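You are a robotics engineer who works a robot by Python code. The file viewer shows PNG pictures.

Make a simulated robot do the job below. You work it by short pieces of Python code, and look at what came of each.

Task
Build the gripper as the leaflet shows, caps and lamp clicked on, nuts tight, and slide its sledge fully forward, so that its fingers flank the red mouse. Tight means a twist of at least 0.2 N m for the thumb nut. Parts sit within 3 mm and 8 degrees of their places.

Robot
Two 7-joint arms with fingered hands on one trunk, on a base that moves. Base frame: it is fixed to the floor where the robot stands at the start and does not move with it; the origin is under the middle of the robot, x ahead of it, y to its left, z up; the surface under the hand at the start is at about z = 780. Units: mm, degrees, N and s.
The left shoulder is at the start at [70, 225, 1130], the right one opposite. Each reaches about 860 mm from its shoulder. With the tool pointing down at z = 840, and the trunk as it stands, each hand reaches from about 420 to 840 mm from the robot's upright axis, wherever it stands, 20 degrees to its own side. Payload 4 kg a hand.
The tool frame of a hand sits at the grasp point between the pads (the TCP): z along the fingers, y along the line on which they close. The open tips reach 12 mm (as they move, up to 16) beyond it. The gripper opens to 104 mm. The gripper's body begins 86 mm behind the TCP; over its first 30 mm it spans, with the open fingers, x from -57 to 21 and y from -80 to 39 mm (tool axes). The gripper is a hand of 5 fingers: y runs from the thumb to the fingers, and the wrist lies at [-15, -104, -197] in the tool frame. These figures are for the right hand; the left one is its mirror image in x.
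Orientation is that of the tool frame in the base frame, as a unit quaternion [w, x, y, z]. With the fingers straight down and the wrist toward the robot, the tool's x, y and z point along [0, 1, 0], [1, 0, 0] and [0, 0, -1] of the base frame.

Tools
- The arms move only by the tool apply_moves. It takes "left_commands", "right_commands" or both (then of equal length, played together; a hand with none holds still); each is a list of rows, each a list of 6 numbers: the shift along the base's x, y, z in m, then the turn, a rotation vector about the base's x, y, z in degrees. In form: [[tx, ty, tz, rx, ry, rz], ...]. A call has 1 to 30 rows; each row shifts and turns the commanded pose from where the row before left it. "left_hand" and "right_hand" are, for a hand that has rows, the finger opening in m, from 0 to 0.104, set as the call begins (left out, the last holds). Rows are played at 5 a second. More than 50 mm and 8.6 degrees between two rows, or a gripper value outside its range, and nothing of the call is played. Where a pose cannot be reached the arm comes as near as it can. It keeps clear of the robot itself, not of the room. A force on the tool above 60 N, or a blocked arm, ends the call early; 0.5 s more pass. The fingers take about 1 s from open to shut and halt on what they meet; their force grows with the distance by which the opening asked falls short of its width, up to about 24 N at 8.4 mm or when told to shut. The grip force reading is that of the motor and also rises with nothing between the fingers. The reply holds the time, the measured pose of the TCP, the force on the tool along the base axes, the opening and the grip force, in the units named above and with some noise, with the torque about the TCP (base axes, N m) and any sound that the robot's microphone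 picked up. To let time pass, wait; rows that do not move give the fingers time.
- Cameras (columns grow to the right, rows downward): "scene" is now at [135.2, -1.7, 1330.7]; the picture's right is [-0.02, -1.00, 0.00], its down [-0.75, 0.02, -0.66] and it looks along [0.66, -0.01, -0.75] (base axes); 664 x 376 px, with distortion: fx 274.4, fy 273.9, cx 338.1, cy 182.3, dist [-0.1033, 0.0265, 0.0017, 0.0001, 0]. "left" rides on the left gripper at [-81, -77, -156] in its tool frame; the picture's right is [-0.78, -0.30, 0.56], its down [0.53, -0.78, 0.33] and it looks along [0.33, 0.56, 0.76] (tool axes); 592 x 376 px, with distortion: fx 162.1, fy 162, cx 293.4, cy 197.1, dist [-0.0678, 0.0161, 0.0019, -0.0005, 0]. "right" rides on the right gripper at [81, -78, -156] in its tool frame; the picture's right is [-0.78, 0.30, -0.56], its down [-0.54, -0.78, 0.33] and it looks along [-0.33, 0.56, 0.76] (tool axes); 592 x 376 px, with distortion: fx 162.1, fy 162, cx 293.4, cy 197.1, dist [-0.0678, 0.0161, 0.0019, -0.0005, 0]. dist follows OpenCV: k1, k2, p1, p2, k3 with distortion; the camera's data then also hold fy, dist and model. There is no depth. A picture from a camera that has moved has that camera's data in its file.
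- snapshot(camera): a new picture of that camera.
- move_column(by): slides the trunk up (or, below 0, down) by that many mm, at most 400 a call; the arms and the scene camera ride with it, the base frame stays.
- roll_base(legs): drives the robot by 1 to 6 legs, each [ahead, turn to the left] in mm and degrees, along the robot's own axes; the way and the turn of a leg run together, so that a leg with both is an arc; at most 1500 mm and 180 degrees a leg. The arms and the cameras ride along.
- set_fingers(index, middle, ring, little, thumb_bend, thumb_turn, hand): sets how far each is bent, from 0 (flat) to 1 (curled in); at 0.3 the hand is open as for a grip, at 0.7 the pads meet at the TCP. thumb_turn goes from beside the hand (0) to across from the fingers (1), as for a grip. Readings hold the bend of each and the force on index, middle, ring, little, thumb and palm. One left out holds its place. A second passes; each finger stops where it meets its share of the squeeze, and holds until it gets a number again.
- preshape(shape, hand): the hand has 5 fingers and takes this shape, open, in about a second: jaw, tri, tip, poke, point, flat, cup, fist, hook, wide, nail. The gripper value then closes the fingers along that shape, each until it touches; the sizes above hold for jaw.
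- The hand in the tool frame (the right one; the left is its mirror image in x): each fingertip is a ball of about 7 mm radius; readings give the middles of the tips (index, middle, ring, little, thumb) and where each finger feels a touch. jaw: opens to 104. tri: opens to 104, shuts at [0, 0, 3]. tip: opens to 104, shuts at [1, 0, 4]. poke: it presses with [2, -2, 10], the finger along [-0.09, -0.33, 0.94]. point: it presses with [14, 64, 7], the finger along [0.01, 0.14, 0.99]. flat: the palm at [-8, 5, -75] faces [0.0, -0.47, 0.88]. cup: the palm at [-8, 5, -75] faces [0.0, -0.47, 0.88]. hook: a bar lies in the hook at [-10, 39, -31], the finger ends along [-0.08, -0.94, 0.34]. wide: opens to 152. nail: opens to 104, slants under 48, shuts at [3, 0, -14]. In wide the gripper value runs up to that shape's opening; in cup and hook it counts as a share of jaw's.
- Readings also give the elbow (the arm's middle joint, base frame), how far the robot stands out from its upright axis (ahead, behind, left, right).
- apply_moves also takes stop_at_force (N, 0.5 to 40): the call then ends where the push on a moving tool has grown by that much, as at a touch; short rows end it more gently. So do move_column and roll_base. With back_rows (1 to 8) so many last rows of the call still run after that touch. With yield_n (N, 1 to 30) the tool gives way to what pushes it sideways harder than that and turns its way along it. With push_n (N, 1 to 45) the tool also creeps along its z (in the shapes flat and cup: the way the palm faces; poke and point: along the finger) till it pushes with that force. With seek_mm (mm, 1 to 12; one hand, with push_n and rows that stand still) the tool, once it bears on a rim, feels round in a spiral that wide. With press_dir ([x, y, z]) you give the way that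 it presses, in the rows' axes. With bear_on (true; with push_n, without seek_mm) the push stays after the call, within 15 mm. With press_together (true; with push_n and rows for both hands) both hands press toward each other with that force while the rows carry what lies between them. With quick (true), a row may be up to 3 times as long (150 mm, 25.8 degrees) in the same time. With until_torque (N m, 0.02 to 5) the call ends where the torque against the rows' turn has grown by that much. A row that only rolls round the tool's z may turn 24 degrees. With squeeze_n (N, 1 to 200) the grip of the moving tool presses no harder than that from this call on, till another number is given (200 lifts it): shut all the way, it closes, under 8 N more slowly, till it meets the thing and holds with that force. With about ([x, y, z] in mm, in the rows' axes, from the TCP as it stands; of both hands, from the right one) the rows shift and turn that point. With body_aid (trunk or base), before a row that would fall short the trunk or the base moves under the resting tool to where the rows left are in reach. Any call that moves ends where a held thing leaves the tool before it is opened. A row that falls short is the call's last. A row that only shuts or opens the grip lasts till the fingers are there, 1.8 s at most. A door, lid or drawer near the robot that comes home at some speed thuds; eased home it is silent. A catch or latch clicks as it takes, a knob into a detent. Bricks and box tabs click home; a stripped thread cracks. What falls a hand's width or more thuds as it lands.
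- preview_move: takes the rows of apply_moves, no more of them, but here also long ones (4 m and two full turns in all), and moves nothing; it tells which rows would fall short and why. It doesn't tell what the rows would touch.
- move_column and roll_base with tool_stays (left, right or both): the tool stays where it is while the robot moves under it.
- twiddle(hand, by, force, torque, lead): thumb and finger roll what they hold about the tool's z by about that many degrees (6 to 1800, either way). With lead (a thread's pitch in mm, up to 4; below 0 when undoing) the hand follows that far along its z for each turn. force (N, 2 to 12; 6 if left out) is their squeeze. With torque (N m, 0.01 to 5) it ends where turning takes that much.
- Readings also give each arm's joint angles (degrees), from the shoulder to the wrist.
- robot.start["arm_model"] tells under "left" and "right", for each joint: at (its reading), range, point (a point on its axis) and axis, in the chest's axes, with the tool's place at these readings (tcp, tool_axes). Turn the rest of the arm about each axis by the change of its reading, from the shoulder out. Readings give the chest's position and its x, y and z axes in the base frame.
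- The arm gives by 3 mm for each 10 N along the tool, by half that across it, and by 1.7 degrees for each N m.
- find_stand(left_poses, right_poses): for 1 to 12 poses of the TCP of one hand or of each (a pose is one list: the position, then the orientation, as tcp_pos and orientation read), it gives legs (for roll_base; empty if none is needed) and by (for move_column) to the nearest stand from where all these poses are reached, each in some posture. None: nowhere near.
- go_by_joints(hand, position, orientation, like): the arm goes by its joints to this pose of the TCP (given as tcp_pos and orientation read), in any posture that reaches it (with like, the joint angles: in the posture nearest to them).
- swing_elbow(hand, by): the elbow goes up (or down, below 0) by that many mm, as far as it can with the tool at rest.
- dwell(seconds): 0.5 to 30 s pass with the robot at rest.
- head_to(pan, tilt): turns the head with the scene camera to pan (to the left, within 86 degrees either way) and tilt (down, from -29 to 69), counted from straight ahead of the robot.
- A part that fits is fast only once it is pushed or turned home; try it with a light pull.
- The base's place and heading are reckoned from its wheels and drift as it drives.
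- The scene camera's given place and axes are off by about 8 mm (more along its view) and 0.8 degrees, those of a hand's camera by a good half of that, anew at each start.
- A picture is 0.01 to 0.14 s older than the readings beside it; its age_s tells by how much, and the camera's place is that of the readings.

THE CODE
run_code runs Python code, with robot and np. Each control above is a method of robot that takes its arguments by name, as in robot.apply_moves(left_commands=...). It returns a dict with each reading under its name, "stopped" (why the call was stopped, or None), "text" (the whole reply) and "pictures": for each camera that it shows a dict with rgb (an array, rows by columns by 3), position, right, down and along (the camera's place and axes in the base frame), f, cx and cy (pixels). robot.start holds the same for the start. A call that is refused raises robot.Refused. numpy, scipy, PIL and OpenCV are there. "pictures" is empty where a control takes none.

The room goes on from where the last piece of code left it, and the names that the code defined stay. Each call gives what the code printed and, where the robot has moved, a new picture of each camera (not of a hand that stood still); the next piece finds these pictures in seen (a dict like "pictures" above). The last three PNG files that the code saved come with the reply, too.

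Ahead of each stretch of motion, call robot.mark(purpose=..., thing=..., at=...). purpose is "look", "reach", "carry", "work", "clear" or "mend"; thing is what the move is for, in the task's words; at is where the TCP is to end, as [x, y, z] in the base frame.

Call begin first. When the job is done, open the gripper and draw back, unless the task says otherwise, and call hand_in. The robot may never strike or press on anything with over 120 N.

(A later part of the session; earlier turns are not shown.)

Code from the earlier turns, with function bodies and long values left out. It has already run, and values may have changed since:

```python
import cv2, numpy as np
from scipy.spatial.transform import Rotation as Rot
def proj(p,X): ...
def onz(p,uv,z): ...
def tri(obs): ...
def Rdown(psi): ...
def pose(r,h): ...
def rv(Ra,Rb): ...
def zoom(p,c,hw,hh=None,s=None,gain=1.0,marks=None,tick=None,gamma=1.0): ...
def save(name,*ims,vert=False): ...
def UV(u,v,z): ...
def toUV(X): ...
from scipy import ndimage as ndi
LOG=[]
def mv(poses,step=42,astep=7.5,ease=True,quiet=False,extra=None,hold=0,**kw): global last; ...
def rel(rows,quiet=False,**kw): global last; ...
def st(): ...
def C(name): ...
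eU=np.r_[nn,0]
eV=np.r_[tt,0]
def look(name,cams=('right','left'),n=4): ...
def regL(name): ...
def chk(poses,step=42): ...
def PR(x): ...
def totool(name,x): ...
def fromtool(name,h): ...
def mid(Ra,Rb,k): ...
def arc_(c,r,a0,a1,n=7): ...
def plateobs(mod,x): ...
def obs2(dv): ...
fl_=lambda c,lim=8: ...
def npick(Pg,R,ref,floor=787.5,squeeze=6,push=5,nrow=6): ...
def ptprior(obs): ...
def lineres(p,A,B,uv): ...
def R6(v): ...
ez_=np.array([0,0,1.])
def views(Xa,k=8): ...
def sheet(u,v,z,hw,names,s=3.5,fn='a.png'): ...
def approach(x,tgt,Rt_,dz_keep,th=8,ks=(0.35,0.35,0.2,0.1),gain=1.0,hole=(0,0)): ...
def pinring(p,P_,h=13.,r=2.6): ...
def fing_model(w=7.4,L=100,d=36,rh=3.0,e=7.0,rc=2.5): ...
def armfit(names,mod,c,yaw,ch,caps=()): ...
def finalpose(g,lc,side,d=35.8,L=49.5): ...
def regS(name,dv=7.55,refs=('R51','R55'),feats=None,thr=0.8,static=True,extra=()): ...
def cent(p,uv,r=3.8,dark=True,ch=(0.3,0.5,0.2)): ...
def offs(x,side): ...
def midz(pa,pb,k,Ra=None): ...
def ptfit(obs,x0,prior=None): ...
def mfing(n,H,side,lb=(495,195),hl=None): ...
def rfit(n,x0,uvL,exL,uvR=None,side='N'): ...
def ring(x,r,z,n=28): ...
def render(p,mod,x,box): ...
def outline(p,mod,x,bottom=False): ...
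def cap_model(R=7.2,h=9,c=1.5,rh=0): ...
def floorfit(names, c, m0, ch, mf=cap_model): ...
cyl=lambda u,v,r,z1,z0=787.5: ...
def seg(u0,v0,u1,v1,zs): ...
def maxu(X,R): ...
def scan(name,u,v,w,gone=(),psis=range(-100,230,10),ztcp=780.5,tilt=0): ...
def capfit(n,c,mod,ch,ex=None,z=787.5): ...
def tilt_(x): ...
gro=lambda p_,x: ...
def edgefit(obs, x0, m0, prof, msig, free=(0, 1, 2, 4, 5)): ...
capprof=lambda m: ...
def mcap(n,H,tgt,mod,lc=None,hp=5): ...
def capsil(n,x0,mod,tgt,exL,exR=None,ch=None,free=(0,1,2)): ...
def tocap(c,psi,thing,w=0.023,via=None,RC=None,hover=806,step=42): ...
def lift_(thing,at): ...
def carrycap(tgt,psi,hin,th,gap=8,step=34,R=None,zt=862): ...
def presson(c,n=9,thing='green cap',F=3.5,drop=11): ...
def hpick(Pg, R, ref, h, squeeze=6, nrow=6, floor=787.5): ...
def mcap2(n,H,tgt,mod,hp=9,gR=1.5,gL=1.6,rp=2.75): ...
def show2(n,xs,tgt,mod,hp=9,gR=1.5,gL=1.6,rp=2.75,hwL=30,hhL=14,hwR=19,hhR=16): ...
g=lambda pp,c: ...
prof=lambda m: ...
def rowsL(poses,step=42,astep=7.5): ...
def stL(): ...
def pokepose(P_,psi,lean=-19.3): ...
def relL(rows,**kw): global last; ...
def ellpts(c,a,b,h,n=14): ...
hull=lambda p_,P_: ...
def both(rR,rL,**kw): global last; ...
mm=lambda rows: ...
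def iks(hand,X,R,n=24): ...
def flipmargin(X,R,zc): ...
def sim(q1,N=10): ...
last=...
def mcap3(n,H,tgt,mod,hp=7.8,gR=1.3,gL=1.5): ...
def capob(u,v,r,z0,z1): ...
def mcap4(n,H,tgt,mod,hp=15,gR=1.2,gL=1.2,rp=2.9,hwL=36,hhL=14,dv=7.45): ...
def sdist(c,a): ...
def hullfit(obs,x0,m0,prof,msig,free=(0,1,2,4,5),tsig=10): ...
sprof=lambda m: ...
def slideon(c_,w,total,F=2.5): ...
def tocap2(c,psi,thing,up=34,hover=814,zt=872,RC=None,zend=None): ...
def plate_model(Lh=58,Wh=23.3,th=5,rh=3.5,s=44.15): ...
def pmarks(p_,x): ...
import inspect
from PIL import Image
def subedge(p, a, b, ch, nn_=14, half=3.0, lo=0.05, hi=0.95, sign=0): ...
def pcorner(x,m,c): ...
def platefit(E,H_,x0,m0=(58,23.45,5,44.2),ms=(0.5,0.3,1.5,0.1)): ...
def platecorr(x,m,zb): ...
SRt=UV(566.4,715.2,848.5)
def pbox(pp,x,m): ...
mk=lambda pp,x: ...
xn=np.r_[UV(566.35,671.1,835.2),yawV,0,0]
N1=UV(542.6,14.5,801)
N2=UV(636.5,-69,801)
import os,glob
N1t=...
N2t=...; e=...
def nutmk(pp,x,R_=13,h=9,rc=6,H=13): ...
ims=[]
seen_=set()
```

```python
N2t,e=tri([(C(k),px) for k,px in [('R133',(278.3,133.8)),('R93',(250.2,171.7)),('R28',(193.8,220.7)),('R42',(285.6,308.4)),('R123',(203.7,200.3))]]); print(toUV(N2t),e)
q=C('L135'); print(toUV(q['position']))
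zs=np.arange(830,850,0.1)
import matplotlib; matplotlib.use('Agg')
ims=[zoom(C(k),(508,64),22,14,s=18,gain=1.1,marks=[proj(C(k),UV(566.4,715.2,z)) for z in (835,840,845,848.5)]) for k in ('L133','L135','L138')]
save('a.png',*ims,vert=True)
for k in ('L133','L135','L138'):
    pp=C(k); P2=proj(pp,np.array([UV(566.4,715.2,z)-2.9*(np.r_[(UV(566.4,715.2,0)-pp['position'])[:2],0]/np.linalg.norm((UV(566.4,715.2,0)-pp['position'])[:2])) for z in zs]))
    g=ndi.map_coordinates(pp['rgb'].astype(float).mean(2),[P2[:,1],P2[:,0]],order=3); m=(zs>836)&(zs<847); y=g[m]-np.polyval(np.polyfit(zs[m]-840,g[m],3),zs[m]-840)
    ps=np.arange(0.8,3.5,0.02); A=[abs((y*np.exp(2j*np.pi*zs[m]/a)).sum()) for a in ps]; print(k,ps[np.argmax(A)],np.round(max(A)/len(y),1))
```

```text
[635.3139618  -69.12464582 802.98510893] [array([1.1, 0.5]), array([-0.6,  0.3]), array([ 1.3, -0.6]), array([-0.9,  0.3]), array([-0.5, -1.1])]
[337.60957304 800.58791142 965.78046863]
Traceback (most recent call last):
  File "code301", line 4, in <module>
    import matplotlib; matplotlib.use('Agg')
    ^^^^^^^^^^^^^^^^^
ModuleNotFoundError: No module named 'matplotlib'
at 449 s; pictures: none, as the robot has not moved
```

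```python
ims=[zoom(C(k),(508,64),22,10,s=18,gain=1.1,marks=[proj(C(k),UV(566.4,715.2,z)) for z in (835,840,845,848.5)]) for k in ('L133','L135','L138')]
save('a.png',*ims,vert=True)
for k in ('L133','L135','L138'):
    pp=C(k); dv_=(UV(566.4,715.2,0)-pp['position'])*[1,1,0]; dv_/=np.linalg.norm(dv_); P2=proj(pp,np.array([UV(566.4,715.2,z)-2.9*dv_ for z in zs]))
    g=ndi.map_coordinates(pp['rgb'].astype(float).mean(2),[P2[:,1],P2[:,0]],order=3); m=(zs>836)&(zs<846); y=g[m]-np.polyval(np.polyfit(zs[m]-840,g[m],3),zs[m]-840)
    ps=np.arange(0.8,3.5,0.02); A=[abs((y*np.exp(2j*np.pi*zs[m]/a)).sum()) for a in ps]; print(k,ps[np.argmax(A)],np.round(max(A)/len(y),1))
```

```text
zoom origin 486 54 scale 18
zoom origin 486 54 scale 18
zoom origin 486 54 scale 18
L133 2.860000000000002 3.4
L135 1.2600000000000005 3.2
L138 1.2400000000000004 6.6
at 449 s; pictures: a.png
```

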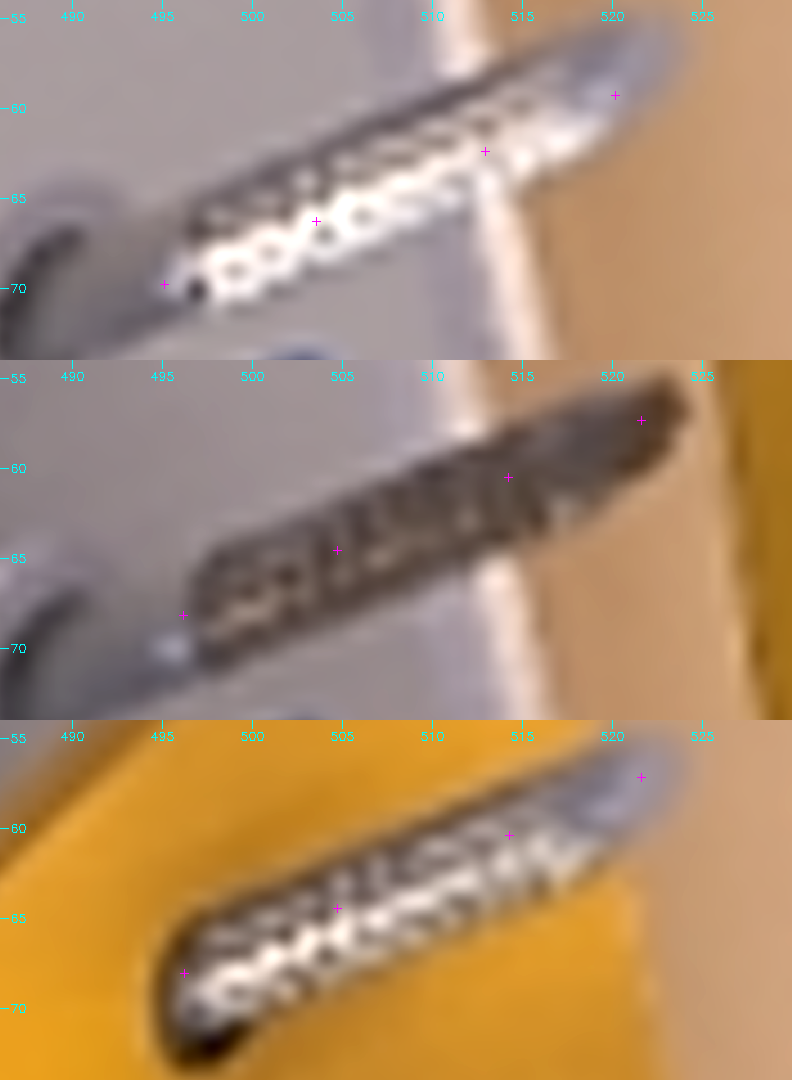

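```python
X0,R0c=pose(last,'right')
robot.mark(purpose='clear',thing='yellow plate',at=[float(v) for v in X0+[0,0,62]])
rel([[0,0,0,0,0,0],[0,0,0.5,0,0,0],[0,0,3,0,0,0],[0,0,9,0,0,0],[0,0,16,0,0,0],[0,0,20,0,0,0],[0,0,14,0,0,0]],right_hand=0.057,squeeze_n=200)
last=robot.preshape(shape='tip',hand='right'); LOG.append(last); st()
n='139'; p,q=look(n); q=regL('L'+n); p=regS('R'+n,7.45)
save('a.png',zoom(p,proj(p,xn[:3]),60,50,s=8,gain=1.1,marks=mk(p,xn)))
save('b.png',zoom(q,(510,105),56,75,s=6,gain=1.1,marks=mk(q,xn)),zoom(q,(510,105),56,75,s=6,gain=1.1))
```

```text
t 451.0 stop: None | X [769.  416.3 878.9] uv [565.2 667.2] psi -21.2 z [0.024 0.099] F [-0.2, -0.1, -0.1] T [-0.01, 0.01, 0.0] w 57.2 g 0.0
   tips [-0.5, 35.1, -7.2] [-0.4, -36.2, -8.1] ff [0.1, 0.1, 0.1, 0.0, 0.1, 0.0] q [71.0, 0.3, -72.9, 84.2, 31.5, -99.7, 89.1] el [561.2, 135.1, 1009.1]
t 451.9 stop: None | X [769.4 416.2 878.7] uv [565.7 667.3] psi -21.2 z [0.024 0.099] F [-0.4, 0.1, 0.0] T [0.02, 0.01, 0.03] w 93.3 g 0.0
   tips [0.9, 54.5, 4.0] [1.3, -58.7, 1.9] ff [0.1, 0.0, 0.0, 0.0, 0.0, 0.0] q [71.0, 0.2, -72.9, 84.2, 31.5, -99.6, 89.1] el [559.9, 136.4, 1008.7]
reg L139 n 41 inl 36 med 0.12 d [-1.74 -0.34  0.12  0.09 -0.06 -0.01]
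reg R139 n 6 inl 6 med 0.06 d [-0.16 -0.56 -0.04 -0.03  0.01  0.02]
   err [0.13 0.03 0.02 0.04 0.08 0.12]
zoom origin 218 184 scale 8
zoom origin 454 30 scale 6
zoom origin 454 30 scale 6
at 458 s; pictures: scene, right, a.png, b.png
```

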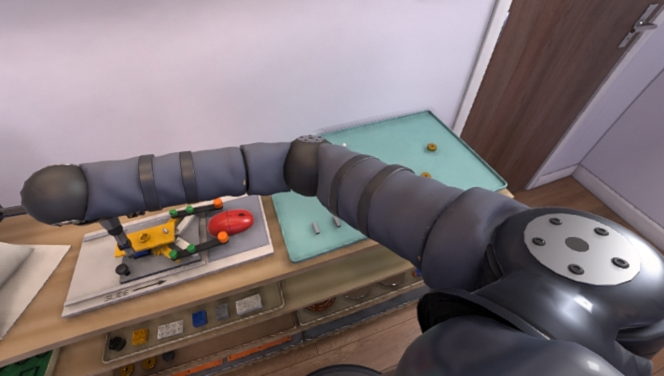

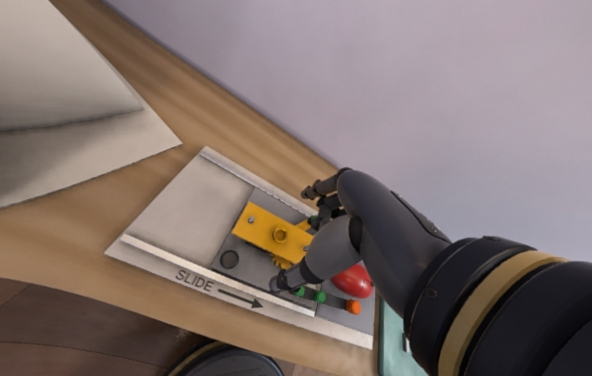

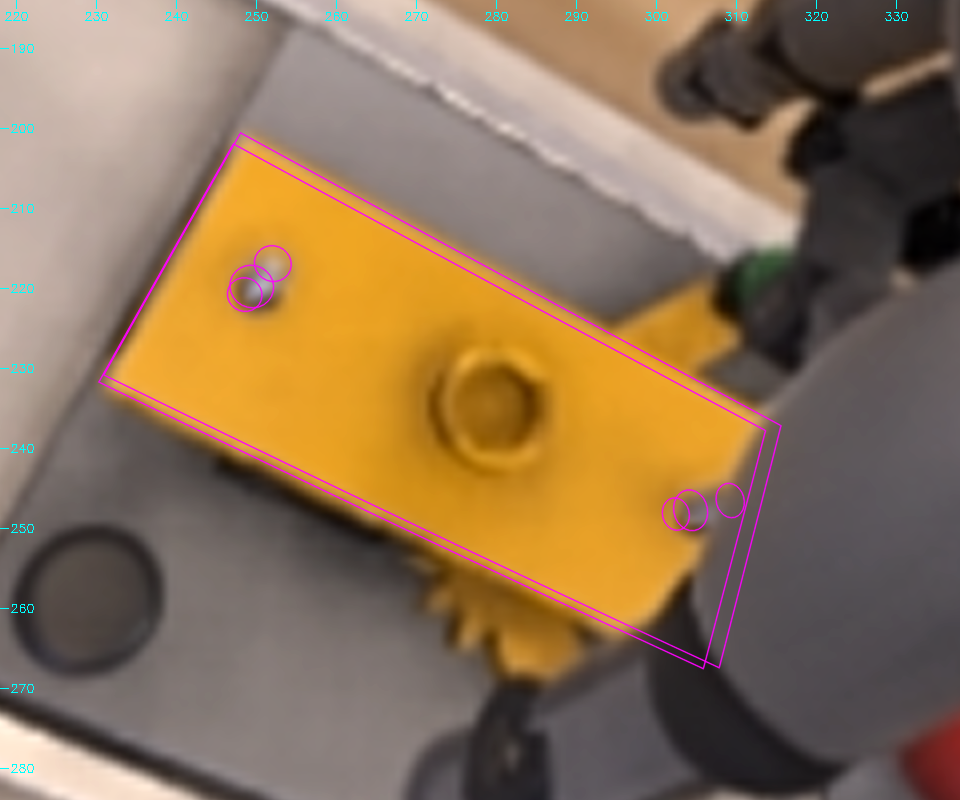

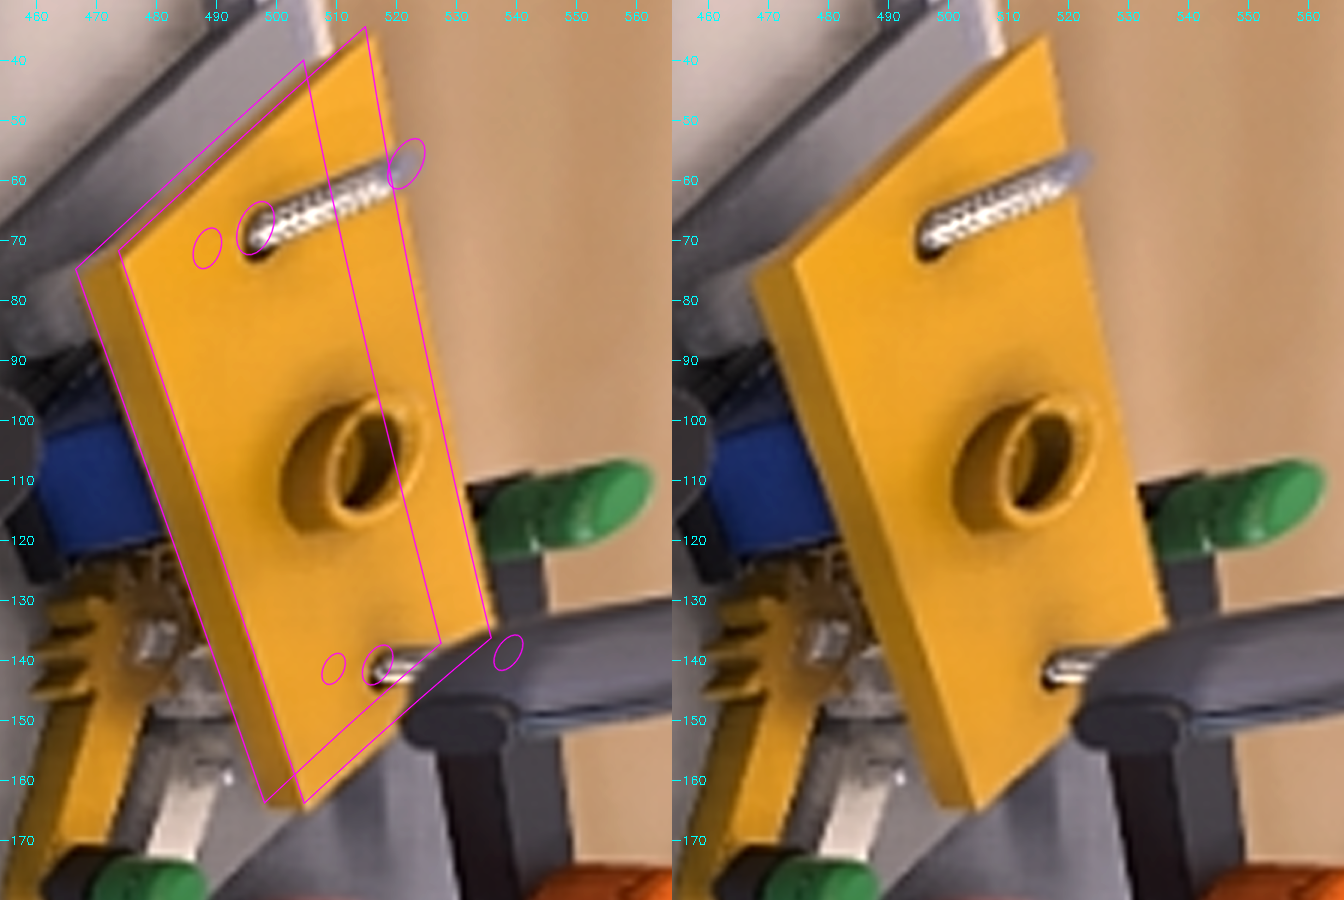

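```python
def totip(c,psi,thing,hover=822,zend=801,zt=878,up=0):
    X0,R0_=pose(last,'right'); RC=Rdown(psi); XC=np.r_[c[:2],hover]
    u=(XC-X0)*[1,1,0]; L_=np.linalg.norm(u); u/=L_
    way=([(X0+[0,0,up*0.55],R0_),(X0+[0,0,up]+u*2,R0_)] if up else [])
    z1=max(zt,X0[2]+up+4)
    way+=[(np.r_[X0[:2],z1]+u*L_*0.3,mid(R0_,RC,0.3)),(np.r_[XC[:2],hover+38]-u*min(80,L_*0.28),mid(R0_,RC,0.88)),(XC+[0,0,14]-u*9,RC),(XC,RC)]
    chk(way); robot.mark(purpose='reach',thing=thing,at=[float(v) for v in np.r_[XC[:2],zend]])
    return way,RC
N1c=UV(542.2,14.5,801.5)
way,RC=totip(N1c,0,'thumb nut')
mv(way,right_hand=0.042)
n='140'; p,=look(n,('right',))
x0=np.r_[N1c,0,0,0]
save('a.png',zoom(p,proj(p,N1c),40,36,s=11,gain=1.2,marks=nutmk(p,x0,12.9,9,6,14)))
```

```text
rows 18 max u [614, 613, 612, 610, 609, 607, 605, 603, 602, 600, 600, 599, 598, 598, 597, 596, 595, 595, 595]
every row is in reach
right fingertips at the last pose, as now bent (base frame): [[565.0, -182.0, 820.0], [506.0, -191.0, 871.0], [503.0, -207.0, 878.0], [502.0, -219.0, 885.0], [451.0, -183.0, 822.0]]
t 464.7 stop: None | X [ 509.9 -182.3  823.1] uv [541.3  15.4] psi 0.3 z [0.004 0.001] F [-0.2, -0.3, -0.6] T [0.0, 0.01, -0.01] w 41.4 g 0.0
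   tips [0.0, 28.1, 4.4] [0.1, -29.1, 3.0] ff [0.0, 0.0, 0.0, 0.1, 0.0, 0.1] q [48.9, 112.2, -80.3, 112.8, 99.9, -20.8, -9.3] el [142.8, -161.7, 1182.7]
zoom origin 245 196 scale 11
at 465 s; pictures: scene, right, a.png
```

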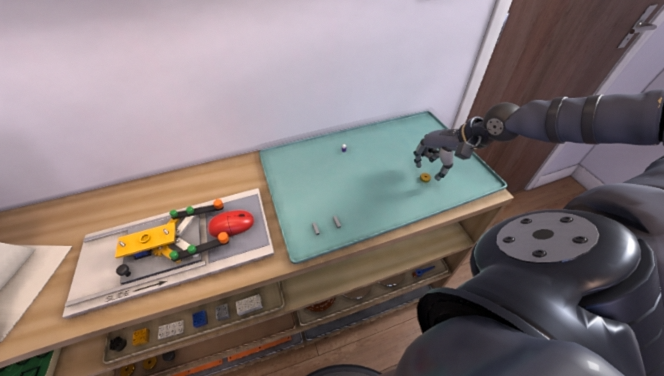

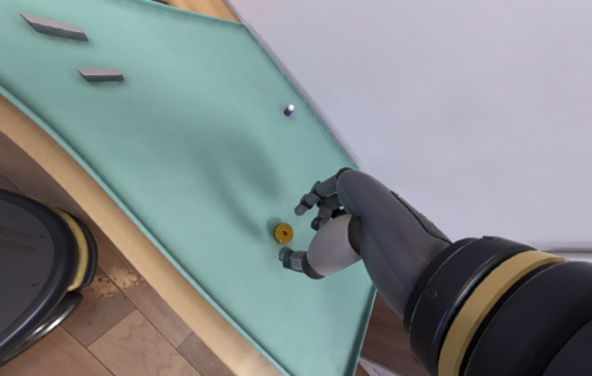

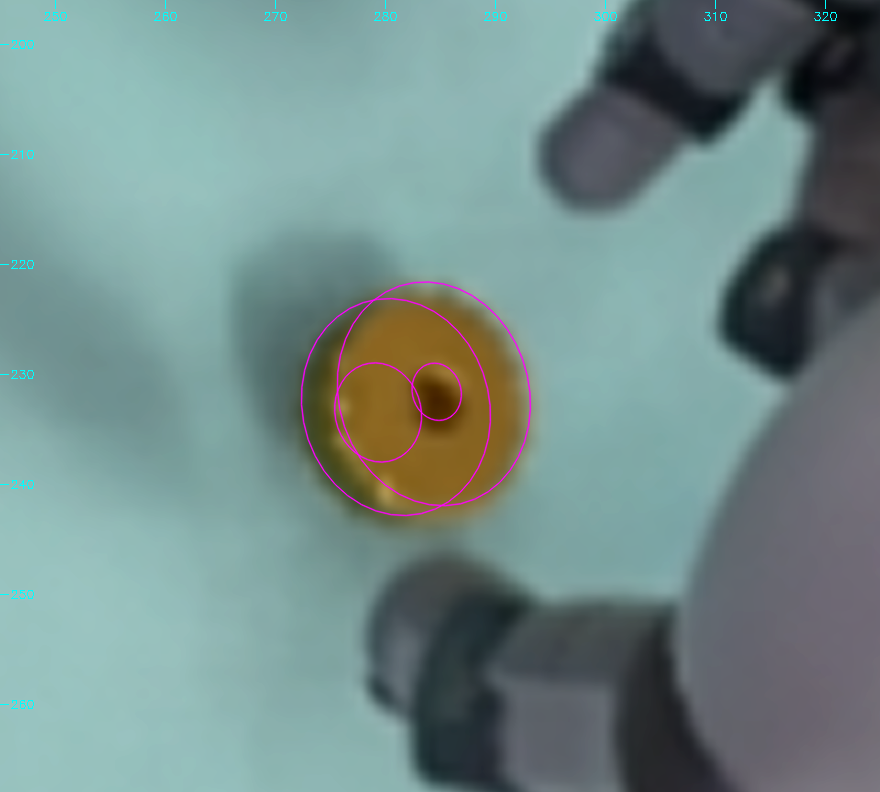

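```python
Pg=onz(p,(284.7,232.7),801.3); Pg=np.array(Pg).reshape(3); print(toUV(Pg))
ok=hpick(Pg,RC,'R140',9.8,squeeze=9,nrow=4)
print(ok)
```

```text
[541.28961142  13.42148225 801.3       ]
move [  0.1  -0.5 -22. ] [-0.1  0.2 -0.3]
t 466.0 stop: None | X [ 510.8 -184.7  801.3] uv [543.   13.5] psi -0.2 z [-0.004 -0.004] F [-0.4, -0.3, 0.0] T [0.0, 0.02, 0.02] w 41.4 g 0.2
   tips [0.0, 28.1, 4.4] [0.1, -29.1, 3.0] ff [0.0, 0.0, 0.1, 0.0, 0.0, 0.0] q [46.3, 110.0, -81.3, 111.6, 94.8, -17.6, -4.7] el [157.7, -166.6, 1178.7]
   tips z [796.8 798.4]
t 468.1 stop: None | X [ 510.7 -184.7  801.2] uv [542.9  13.4] psi -0.2 z [-0.004 -0.004] F [-0.5, 0.1, 0.2] T [-0.01, -0.01, 0.02] w 22.6 g 9.0
   tips [1.0, 16.0, 4.2] [0.2, -20.0, 3.1] ff [8.5, 0.1, 0.0, 0.0, 8.4, 0.1] q [46.3, 110.0, -81.3, 111.6, 94.7, -17.6, -4.7] el [157.7, -166.6, 1178.7]
   >> right_touch: [[1.0, 12.2, 3.9], -, -, -, [0.4, -14.7, 3.0]]
True
at 468 s; pictures: scene, right
```

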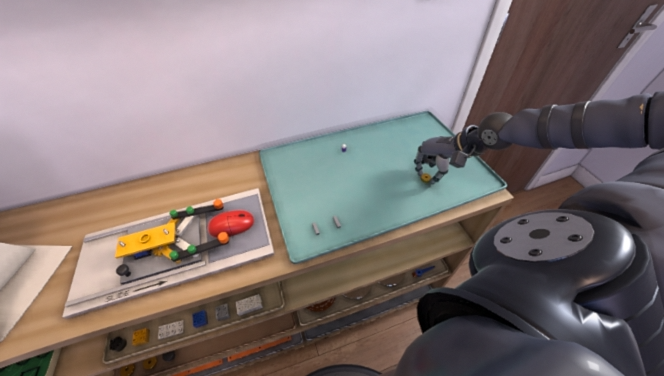

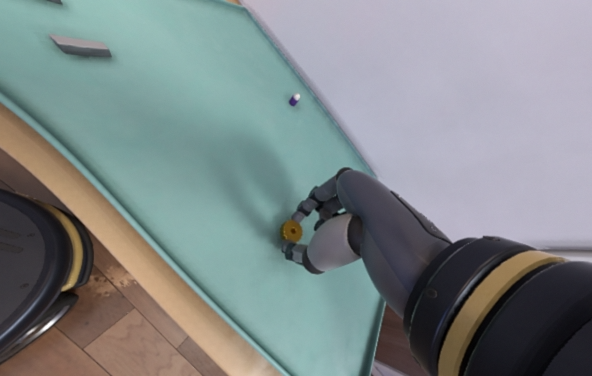

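```python
n='141'; p,=look(n,('right',)); 
hin=np.array([0.7,-1.3,0.0])
X0,R0c=pose(last,'right'); Rn=Rdown(20); Xn=SRt+[0,0,14+8]-Rn@hin
u=(Xn-X0)*[1,1,0]; L_=np.linalg.norm(u); u/=L_
way=[(X0+[0,0,10],R0c),(X0+[0,0,32]+u*6,R0c),(np.r_[X0[:2],872]+u*120,mid(R0c,Rn,0.22)),(np.r_[Xn[:2],897]-u*200,mid(R0c,Rn,0.85)),(np.r_[Xn[:2],897]-u*60,Rn),(Xn+[0,0,17]-u*10,Rn),(Xn+[0,0,7]-u,Rn),(Xn,Rn)]
chk(way,36)
robot.mark(purpose='carry',thing='thumb nut',at=[float(v) for v in Xn-[0,0,11]])
mv(way,step=36)
n='142'; p,q=look(n); q=regL('L'+n); p=regS('R'+n,7.45)
x0=fromtool('R'+n,(hin,Rdown(0).T)); print(toUV(x0[:3]))
mkn=lambda pp,x,S: nutmk(pp,x,12.9,9,6,14)+pinring(pp,S,13.3,2.9)
save('a.png',zoom(p,proj(p,x0[:3]-[0,0,10]),26,24,s=16,gain=1.2,marks=mkn(p,x0,SRt)))
save('b.png',zoom(q,proj(q,x0[:3]-[0,0,12]),52,42,s=7,gain=1.2,marks=mkn(q,x0,SRt)),zoom(q,proj(q,x0[:3]-[0,0,12]),52,42,s=7,gain=1.2))
```

```text
rows 23 max u [596, 596, 597, 599, 601, 603, 604, 606, 608, 610, 612, 613, 615, 617, 618, 620, 622, 623, 625, 626, 628, 629, 629, 629]
every row is in reach
right fingertips at the last pose, as now bent (base frame): [[803.0, 469.0, 866.0], [789.0, 454.0, 927.0], [792.0, 437.0, 934.0], [794.0, 426.0, 939.0], [770.0, 455.0, 867.0]]
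t 473.1 stop: None | X [788.5 462.8 871.4] uv [566.5 717.6] psi 20.0 z [0.001 0.002] F [-0.1, 0.3, -0.8] T [0.0, 0.0, -0.03] w 21.5 g 8.9
   tips [1.0, 16.0, 4.2] [1.0, -20.0, 2.9] ff [8.7, 0.1, 0.0, 0.1, 8.7, 0.1] q [70.5, -0.3, -71.3, 77.3, 39.2, -77.1, 47.2] el [558.6, 136.6, 1004.3]
   >> right_touch: [[1.1, 12.0, 4.6], -, -, -, [1.2, -15.3, 3.3]]
reg L142 n 41 inl 36 med 0.13 d [-1.79 -0.37  0.1   0.09 -0.06 -0.  ]
reg R142 n 6 inl 6 med 0.15 d [-0.86 -0.23 -0.72 -0.01  0.05  0.04]
   err [0.17 0.22 0.12 0.09 0.11 0.41]
[565.07586136 717.02988247 870.655412  ]
zoom origin 263 207 scale 16
zoom origin 493 3 scale 7
zoom origin 493 3 scale 7
at 473 s; pictures: scene, right, a.png, b.png
```

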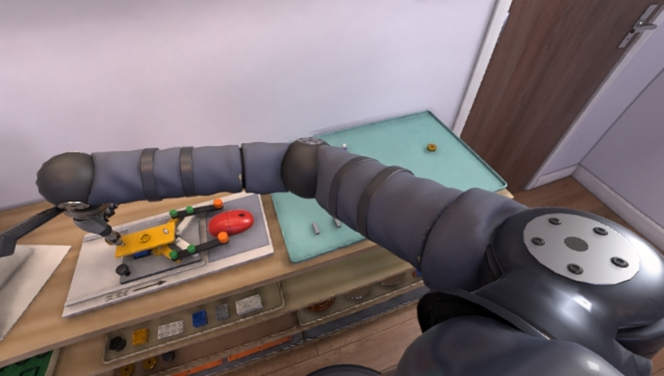

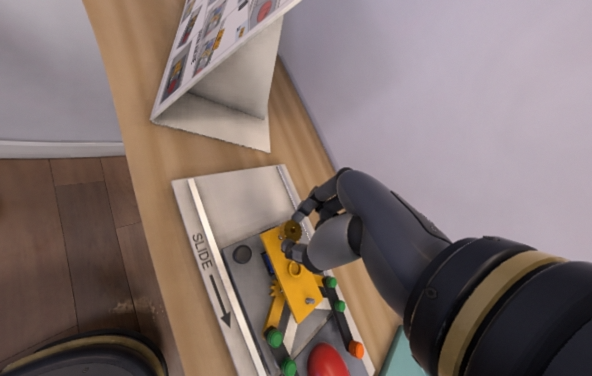

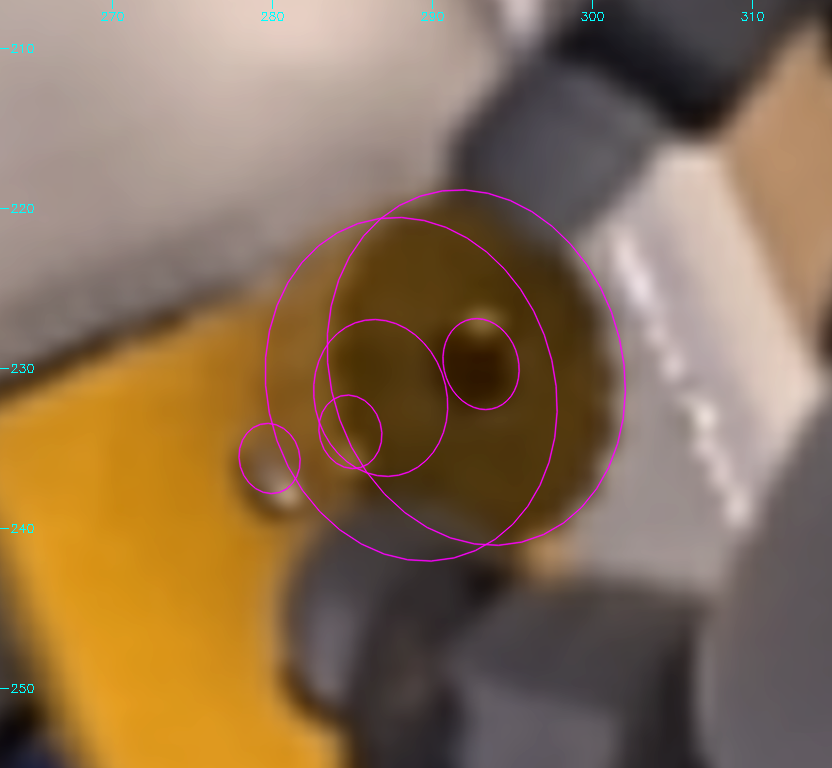

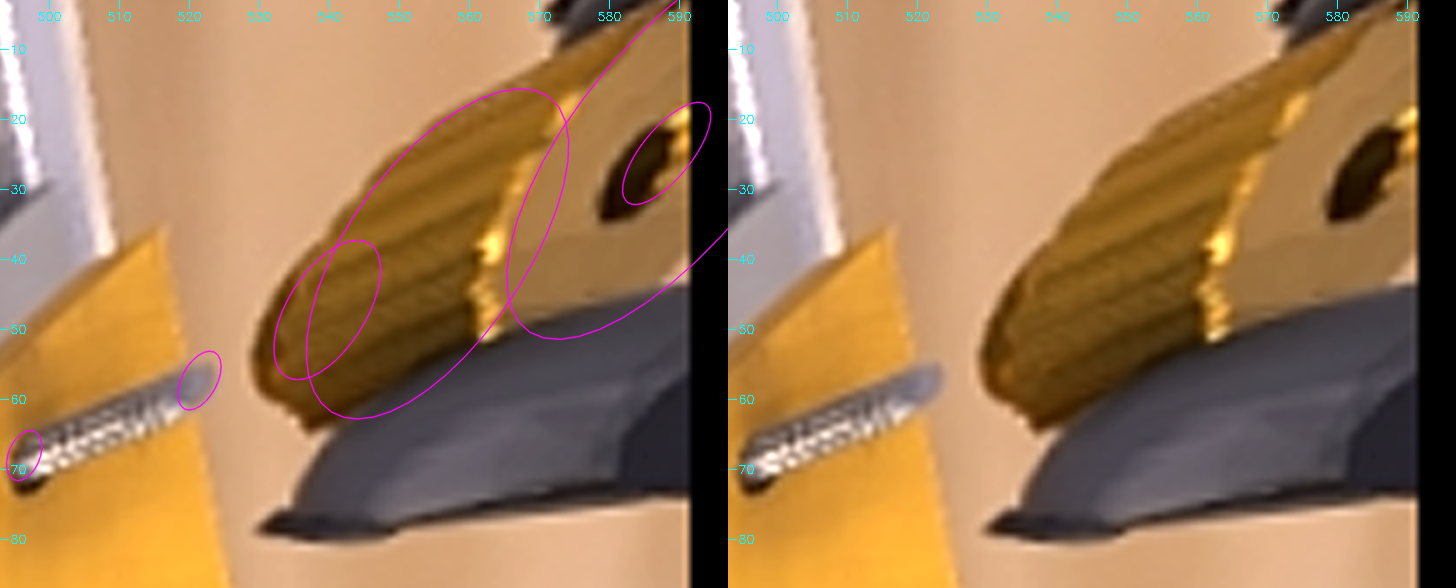

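```python
nprof=lambda m:[(m[0],0),(m[0],-m[1]),(m[2],-m[3])]
obs=[('R142','c',(292.8,229.9)),('L142','c',(585.0,27.2)),
     ('L142',0,[(574.5,16.5),(567.5,27),(563.2,38),(561.8,46),(562.3,51)]),
     ('L142',1,[(555,20.7),(547,27.3),(541,35),(532.7,61),(535.5,64.3)]),
     ('L142',2,[(535,41),(530.7,48.5),(529,55),(530.5,59.5)]),
     ('L142','h',[(565,16),(575,11)]),
     ('R142',0,[(301.4,232),(300.3,226.5),(299,238.3),(283.6,229),(285,223.5)])]
xe,me,bt=hullfit(obs,x0,[12.9,9,7.5,13.8],nprof,np.array([.4,1,1.5,.7]))
mkn=lambda pp,x,S: nutmk(pp,x,me[0],me[1],me[2],me[3])+pinring(pp,S,13.3,2.9)
save('a.png',zoom(p,proj(p,x0[:3]-[0,0,10]),26,24,s=12,gain=1.5,marks=mkn(p,xe,SRt)),zoom(q,proj(q,x0[:3]-[0,0,12]),52,42,s=7,gain=1.2,marks=mkn(q,xe,SRt)))
print(totool('R142',xe))
```

```text
top [564.68 716.63 870.1 ] bottom [565.21 717.06 856.56] tilt [-2.2 -1.8] m [12.61 10.    7.88 13.56] se [0.31 0.24 0.19 0.93 0.8  0.17 0.14 0.54 0.35] rms 1.20
zoom origin 263 207 scale 12
zoom origin 493 3 scale 7
(array([ 0.65748586, -1.85883236,  0.55153819]), array([[ 0.00016746,  0.99998978,  0.00451901],
       [ 0.99897484,  0.00003728, -0.04526874],
       [-0.04526845,  0.00452196, -0.99896462]]))
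at 473 s; pictures: a.png
```

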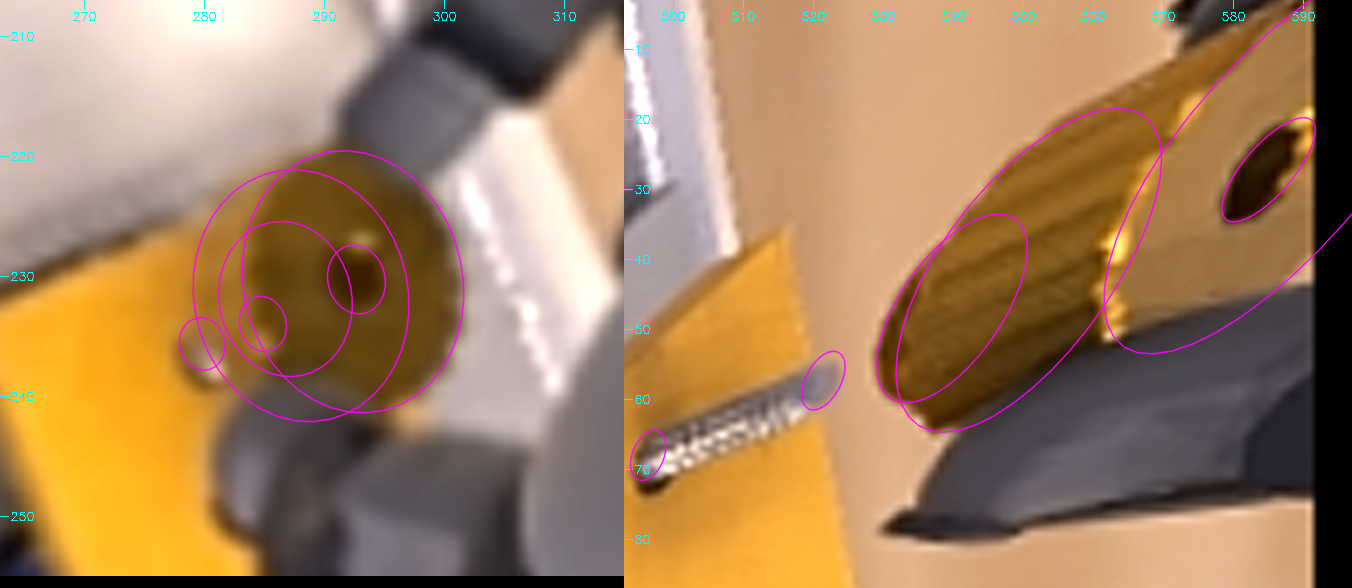

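```python
Hn=totool('R142',xe)
def nutcorr(x,H,S,zb,kt=0.6):
    w=rv(PR(np.r_[x[:3],0,x[4:]]),np.eye(3))*kt; Rw=Rot.from_rotvec(w,degrees=True).as_matrix()
    bt=x[:3]+PR(x)@[0,0,-H]; X,R=pose(last,'right'); Xn=np.r_[S[:2],zb]+Rw@(X-bt); return Xn-X,w
d,w=nutcorr(xe,13.6,SRt,851.5); print(d@eU,d@eV,d[2],w)
d[:2]*=0.9
rel([[*(d*k),*(w*k)] for k in (0.3,0.3,0.25,0.15)]+[[0]*6],stop_at_force=2.5)
n='143'; p,q=look(n); q=regL('L'+n); p=regS('R'+n,7.45)
x0=fromtool('R'+n,Hn); print(toUV(x0[:3]),toUV(x0[:3]+PR(x0)@[0,0,-13.6]),tilt_(x0))
save('a.png',zoom(p,proj(p,x0[:3]-[0,0,10]),26,24,s=16,gain=1.5,marks=mkn(p,x0,SRt)))
save('b.png',zoom(q,proj(q,x0[:3]-[0,0,10]),52,42,s=7,gain=1.2,marks=mkn(q,x0,SRt)),zoom(q,proj(q,x0[:3]-[0,0,10]),52,42,s=7,gain=1.2))
```

```text
1.5334672459696268 -1.5787482902485357 -5.065835544638162 [-0.51578514  1.63680281  0.        ]
t 474.4 stop: None | X [789.7 462.  865. ] uv [567.9 717.3] psi 19.8 z [-0.022 -0.004] F [0.0, -0.3, -0.7] T [-0.01, 0.01, 0.02] w 21.5 g 8.7
   tips [1.0, 16.0, 4.2] [1.0, -20.0, 2.9] ff [8.7, 0.1, 0.1, 0.0, 8.7, 0.0] q [70.4, -0.7, -71.0, 75.6, 40.4, -77.2, 46.1] el [560.5, 144.1, 1006.6]
   >> right_touch: [[0.8, 12.1, 4.3], -, -, -, [0.3, -14.3, 2.5]]
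reg L143 n 41 inl 37 med 0.13 d [-1.7  -0.37  0.11  0.09 -0.05 -0.01]
reg R143 n 6 inl 6 med 0.10 d [-0.73  0.37 -0.19  0.02  0.04  0.04]
   err [0.13 0.19 0.05 0.04 0.06 0.2 ]
[565.9812664  715.55272444 863.79806298] [566.20852756 715.7574832  850.20150363] [-1.  -0.9]
zoom origin 262 208 scale 16
zoom origin 482 10 scale 7
zoom origin 482 10 scale 7
at 474 s; pictures: scene, right, a.png, b.png
```

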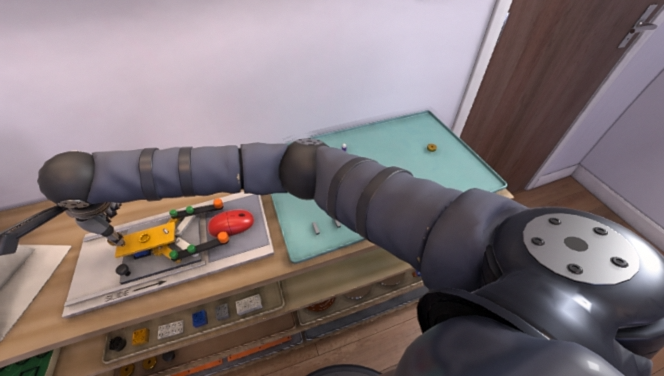

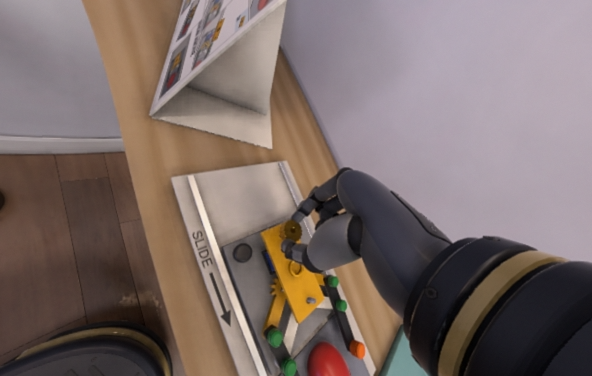

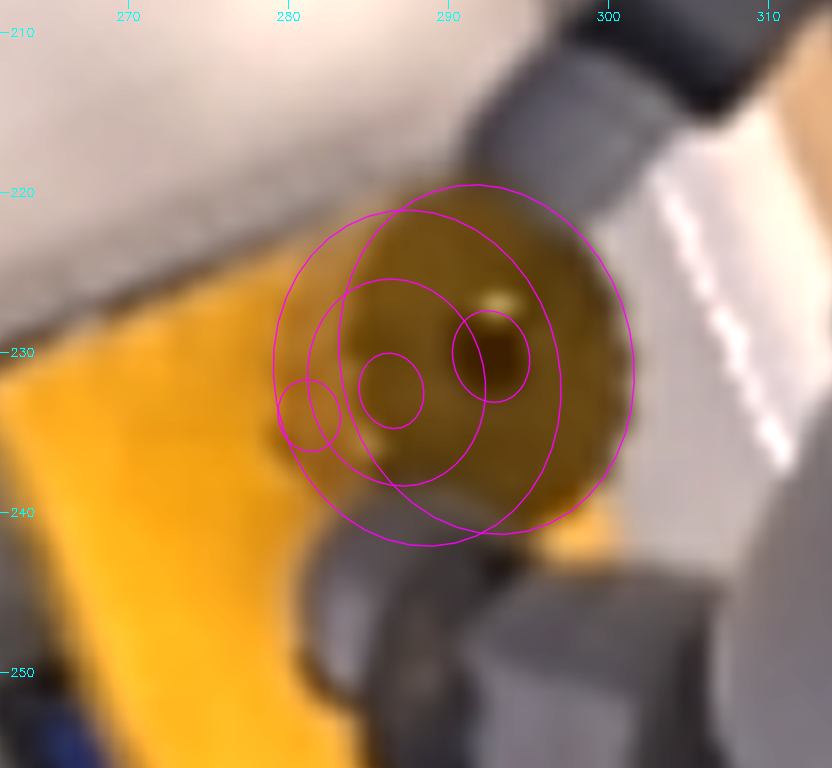

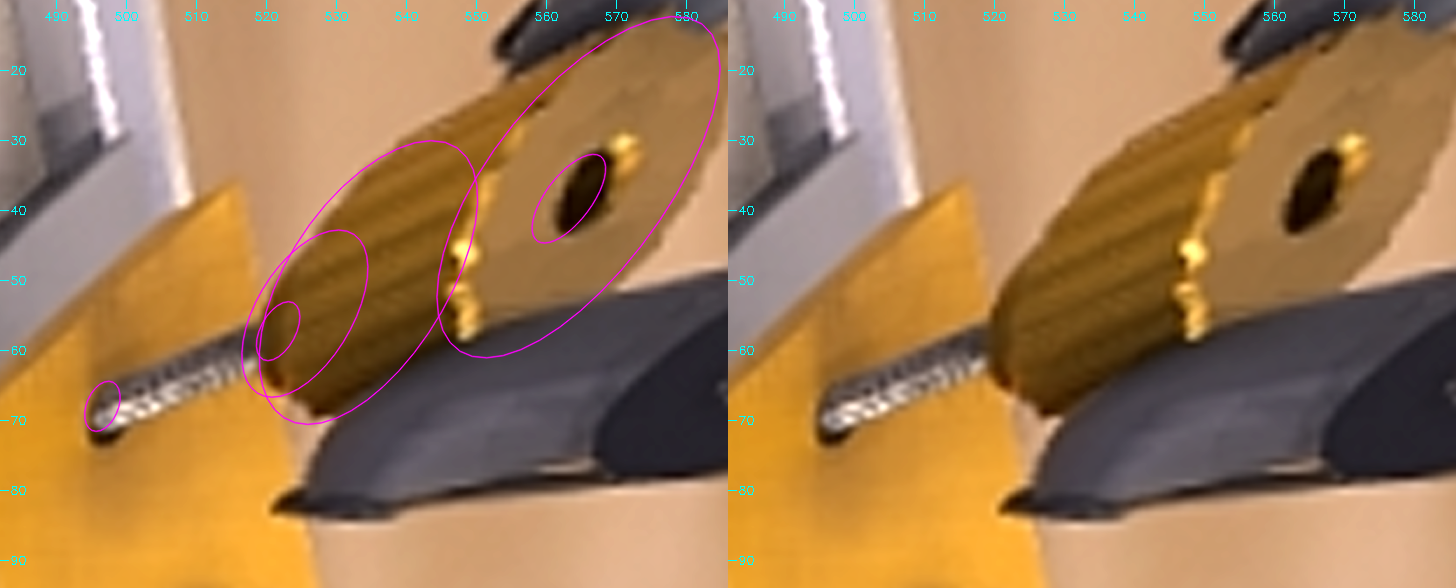

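```python
obs=[('R143','c',(292.9,229.8)),('L143','c',(566.6,36.3)),
     ('L143',0,[(555.3,28),(550.7,37),(547.5,46),(546.5,52),(547.5,57.5),(572.5,50),(577,45),(582.5,36),(562,21)]),
     ('L143',1,[(540,29.7),(533,36.5),(527.5,45),(524,67.5),(527,69.3)]),
     ('L143',2,[(523,50),(519.7,57),(519.5,62),(521,65)]),
     ('L143','h',[(548,25.3),(558,19.3)]),
     ('R143',0,[(301.4,232),(300.3,226.5),(299,238.3),(283.8,229),(285.2,223.5)])]
xe,me,bt=hullfit(obs,x0,[12.8,9.7,7.8,13.6],nprof,np.array([.4,.6,1.,.7]))
save('a.png',zoom(p,proj(p,x0[:3]-[0,0,10]),26,24,s=12,gain=1.5,marks=mkn(p,xe,SRt)),zoom(q,proj(q,x0[:3]-[0,0,8]),52,42,s=7,gain=1.2,marks=mkn(q,xe,SRt)))
print(totool('R143',xe)[0])
```

```text
top [565.24 715.89 865.11] bottom [565.46 716.14 852.06] tilt [-0.9 -1.1] m [13.14  9.15  8.13 13.05] se [0.5  0.43 0.28 0.49 0.68 0.19 0.23 0.69 0.4 ] rms 1.50
zoom origin 262 208 scale 12
zoom origin 487 7 scale 7
[ 1.406553   -2.21664405 -0.75090417]
at 474 s; pictures: a.png
```

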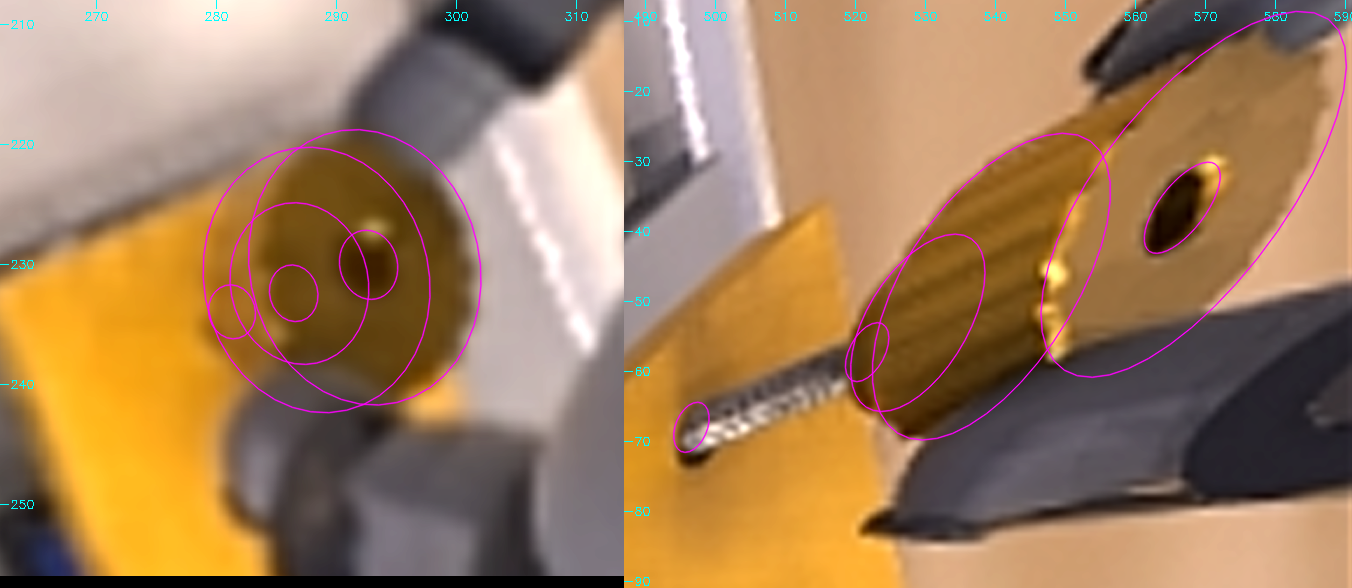

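```python
Hn=totool('R143',xe); Xa=pose(last,'right')[0].copy()
c_=eU*0.6-eV*0.7
rel([R6(c_*0.6-0.6*ez_),R6(c_*0.4-0.9*ez_)]+[R6(-1.3*ez_)]*8,stop_at_force=2.5)
print('moved',pose(last,'right')[0]-Xa)
n='144'; p,q=look(n); q=regL('L'+n); p=regS('R'+n,7.45)
x0=fromtool('R'+n,Hn); print(toUV(x0[:3]),toUV(x0[:3]+PR(x0)@[0,0,-13.3]),tilt_(x0))
save('a.png',zoom(p,proj(p,x0[:3]-[0,0,10]),26,24,s=16,gain=1.5,marks=mkn(p,x0,SRt)))
save('b.png',zoom(q,proj(q,x0[:3]-[0,0,10]),52,42,s=7,gain=1.2,marks=mkn(q,x0,SRt)),zoom(q,proj(q,x0[:3]-[0,0,10]),52,42,s=7,gain=1.2))
```

```text
t 476.6 stop: None | X [789.6 459.8 854. ] uv [568.6 715.2] psi 19.8 z [-0.022 -0.004] F [-1.2, 0.1, -0.1] T [0.01, -0.03, -0.03] w 20.1 g 9.3
   tips [0.1, 17.2, 3.7] [1.6, -19.8, 3.7] ff [8.0, 0.1, 0.0, 0.1, 8.9, 0.0] q [69.4, -0.5, -71.5, 75.4, 39.6, -76.2, 46.1] el [557.5, 140.0, 1004.2]
   >> right_touch: [[0.2, 11.6, 3.6], -, -, -, [0.9, -14.1, 3.1]]
moved [ -0.1  -2.2 -11. ]
reg L144 n 41 inl 36 med 0.12 d [-1.81 -0.38  0.12  0.09 -0.06 -0.01]
reg R144 n 6 inl 6 med 0.12 d [ 0.16 -1.24 -0.11 -0.06 -0.01  0.04]
   err [0.07 0.15 0.08 0.04 0.17 0.29]
[565.77304826 714.89423339 854.44912357] [566.00036164 715.1406208  841.15334898] [-1.  -1.1]
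zoom origin 262 207 scale 16
zoom origin 461 20 scale 7
zoom origin 461 20 scale 7
at 477 s; pictures: scene, right, a.png, b.png
```

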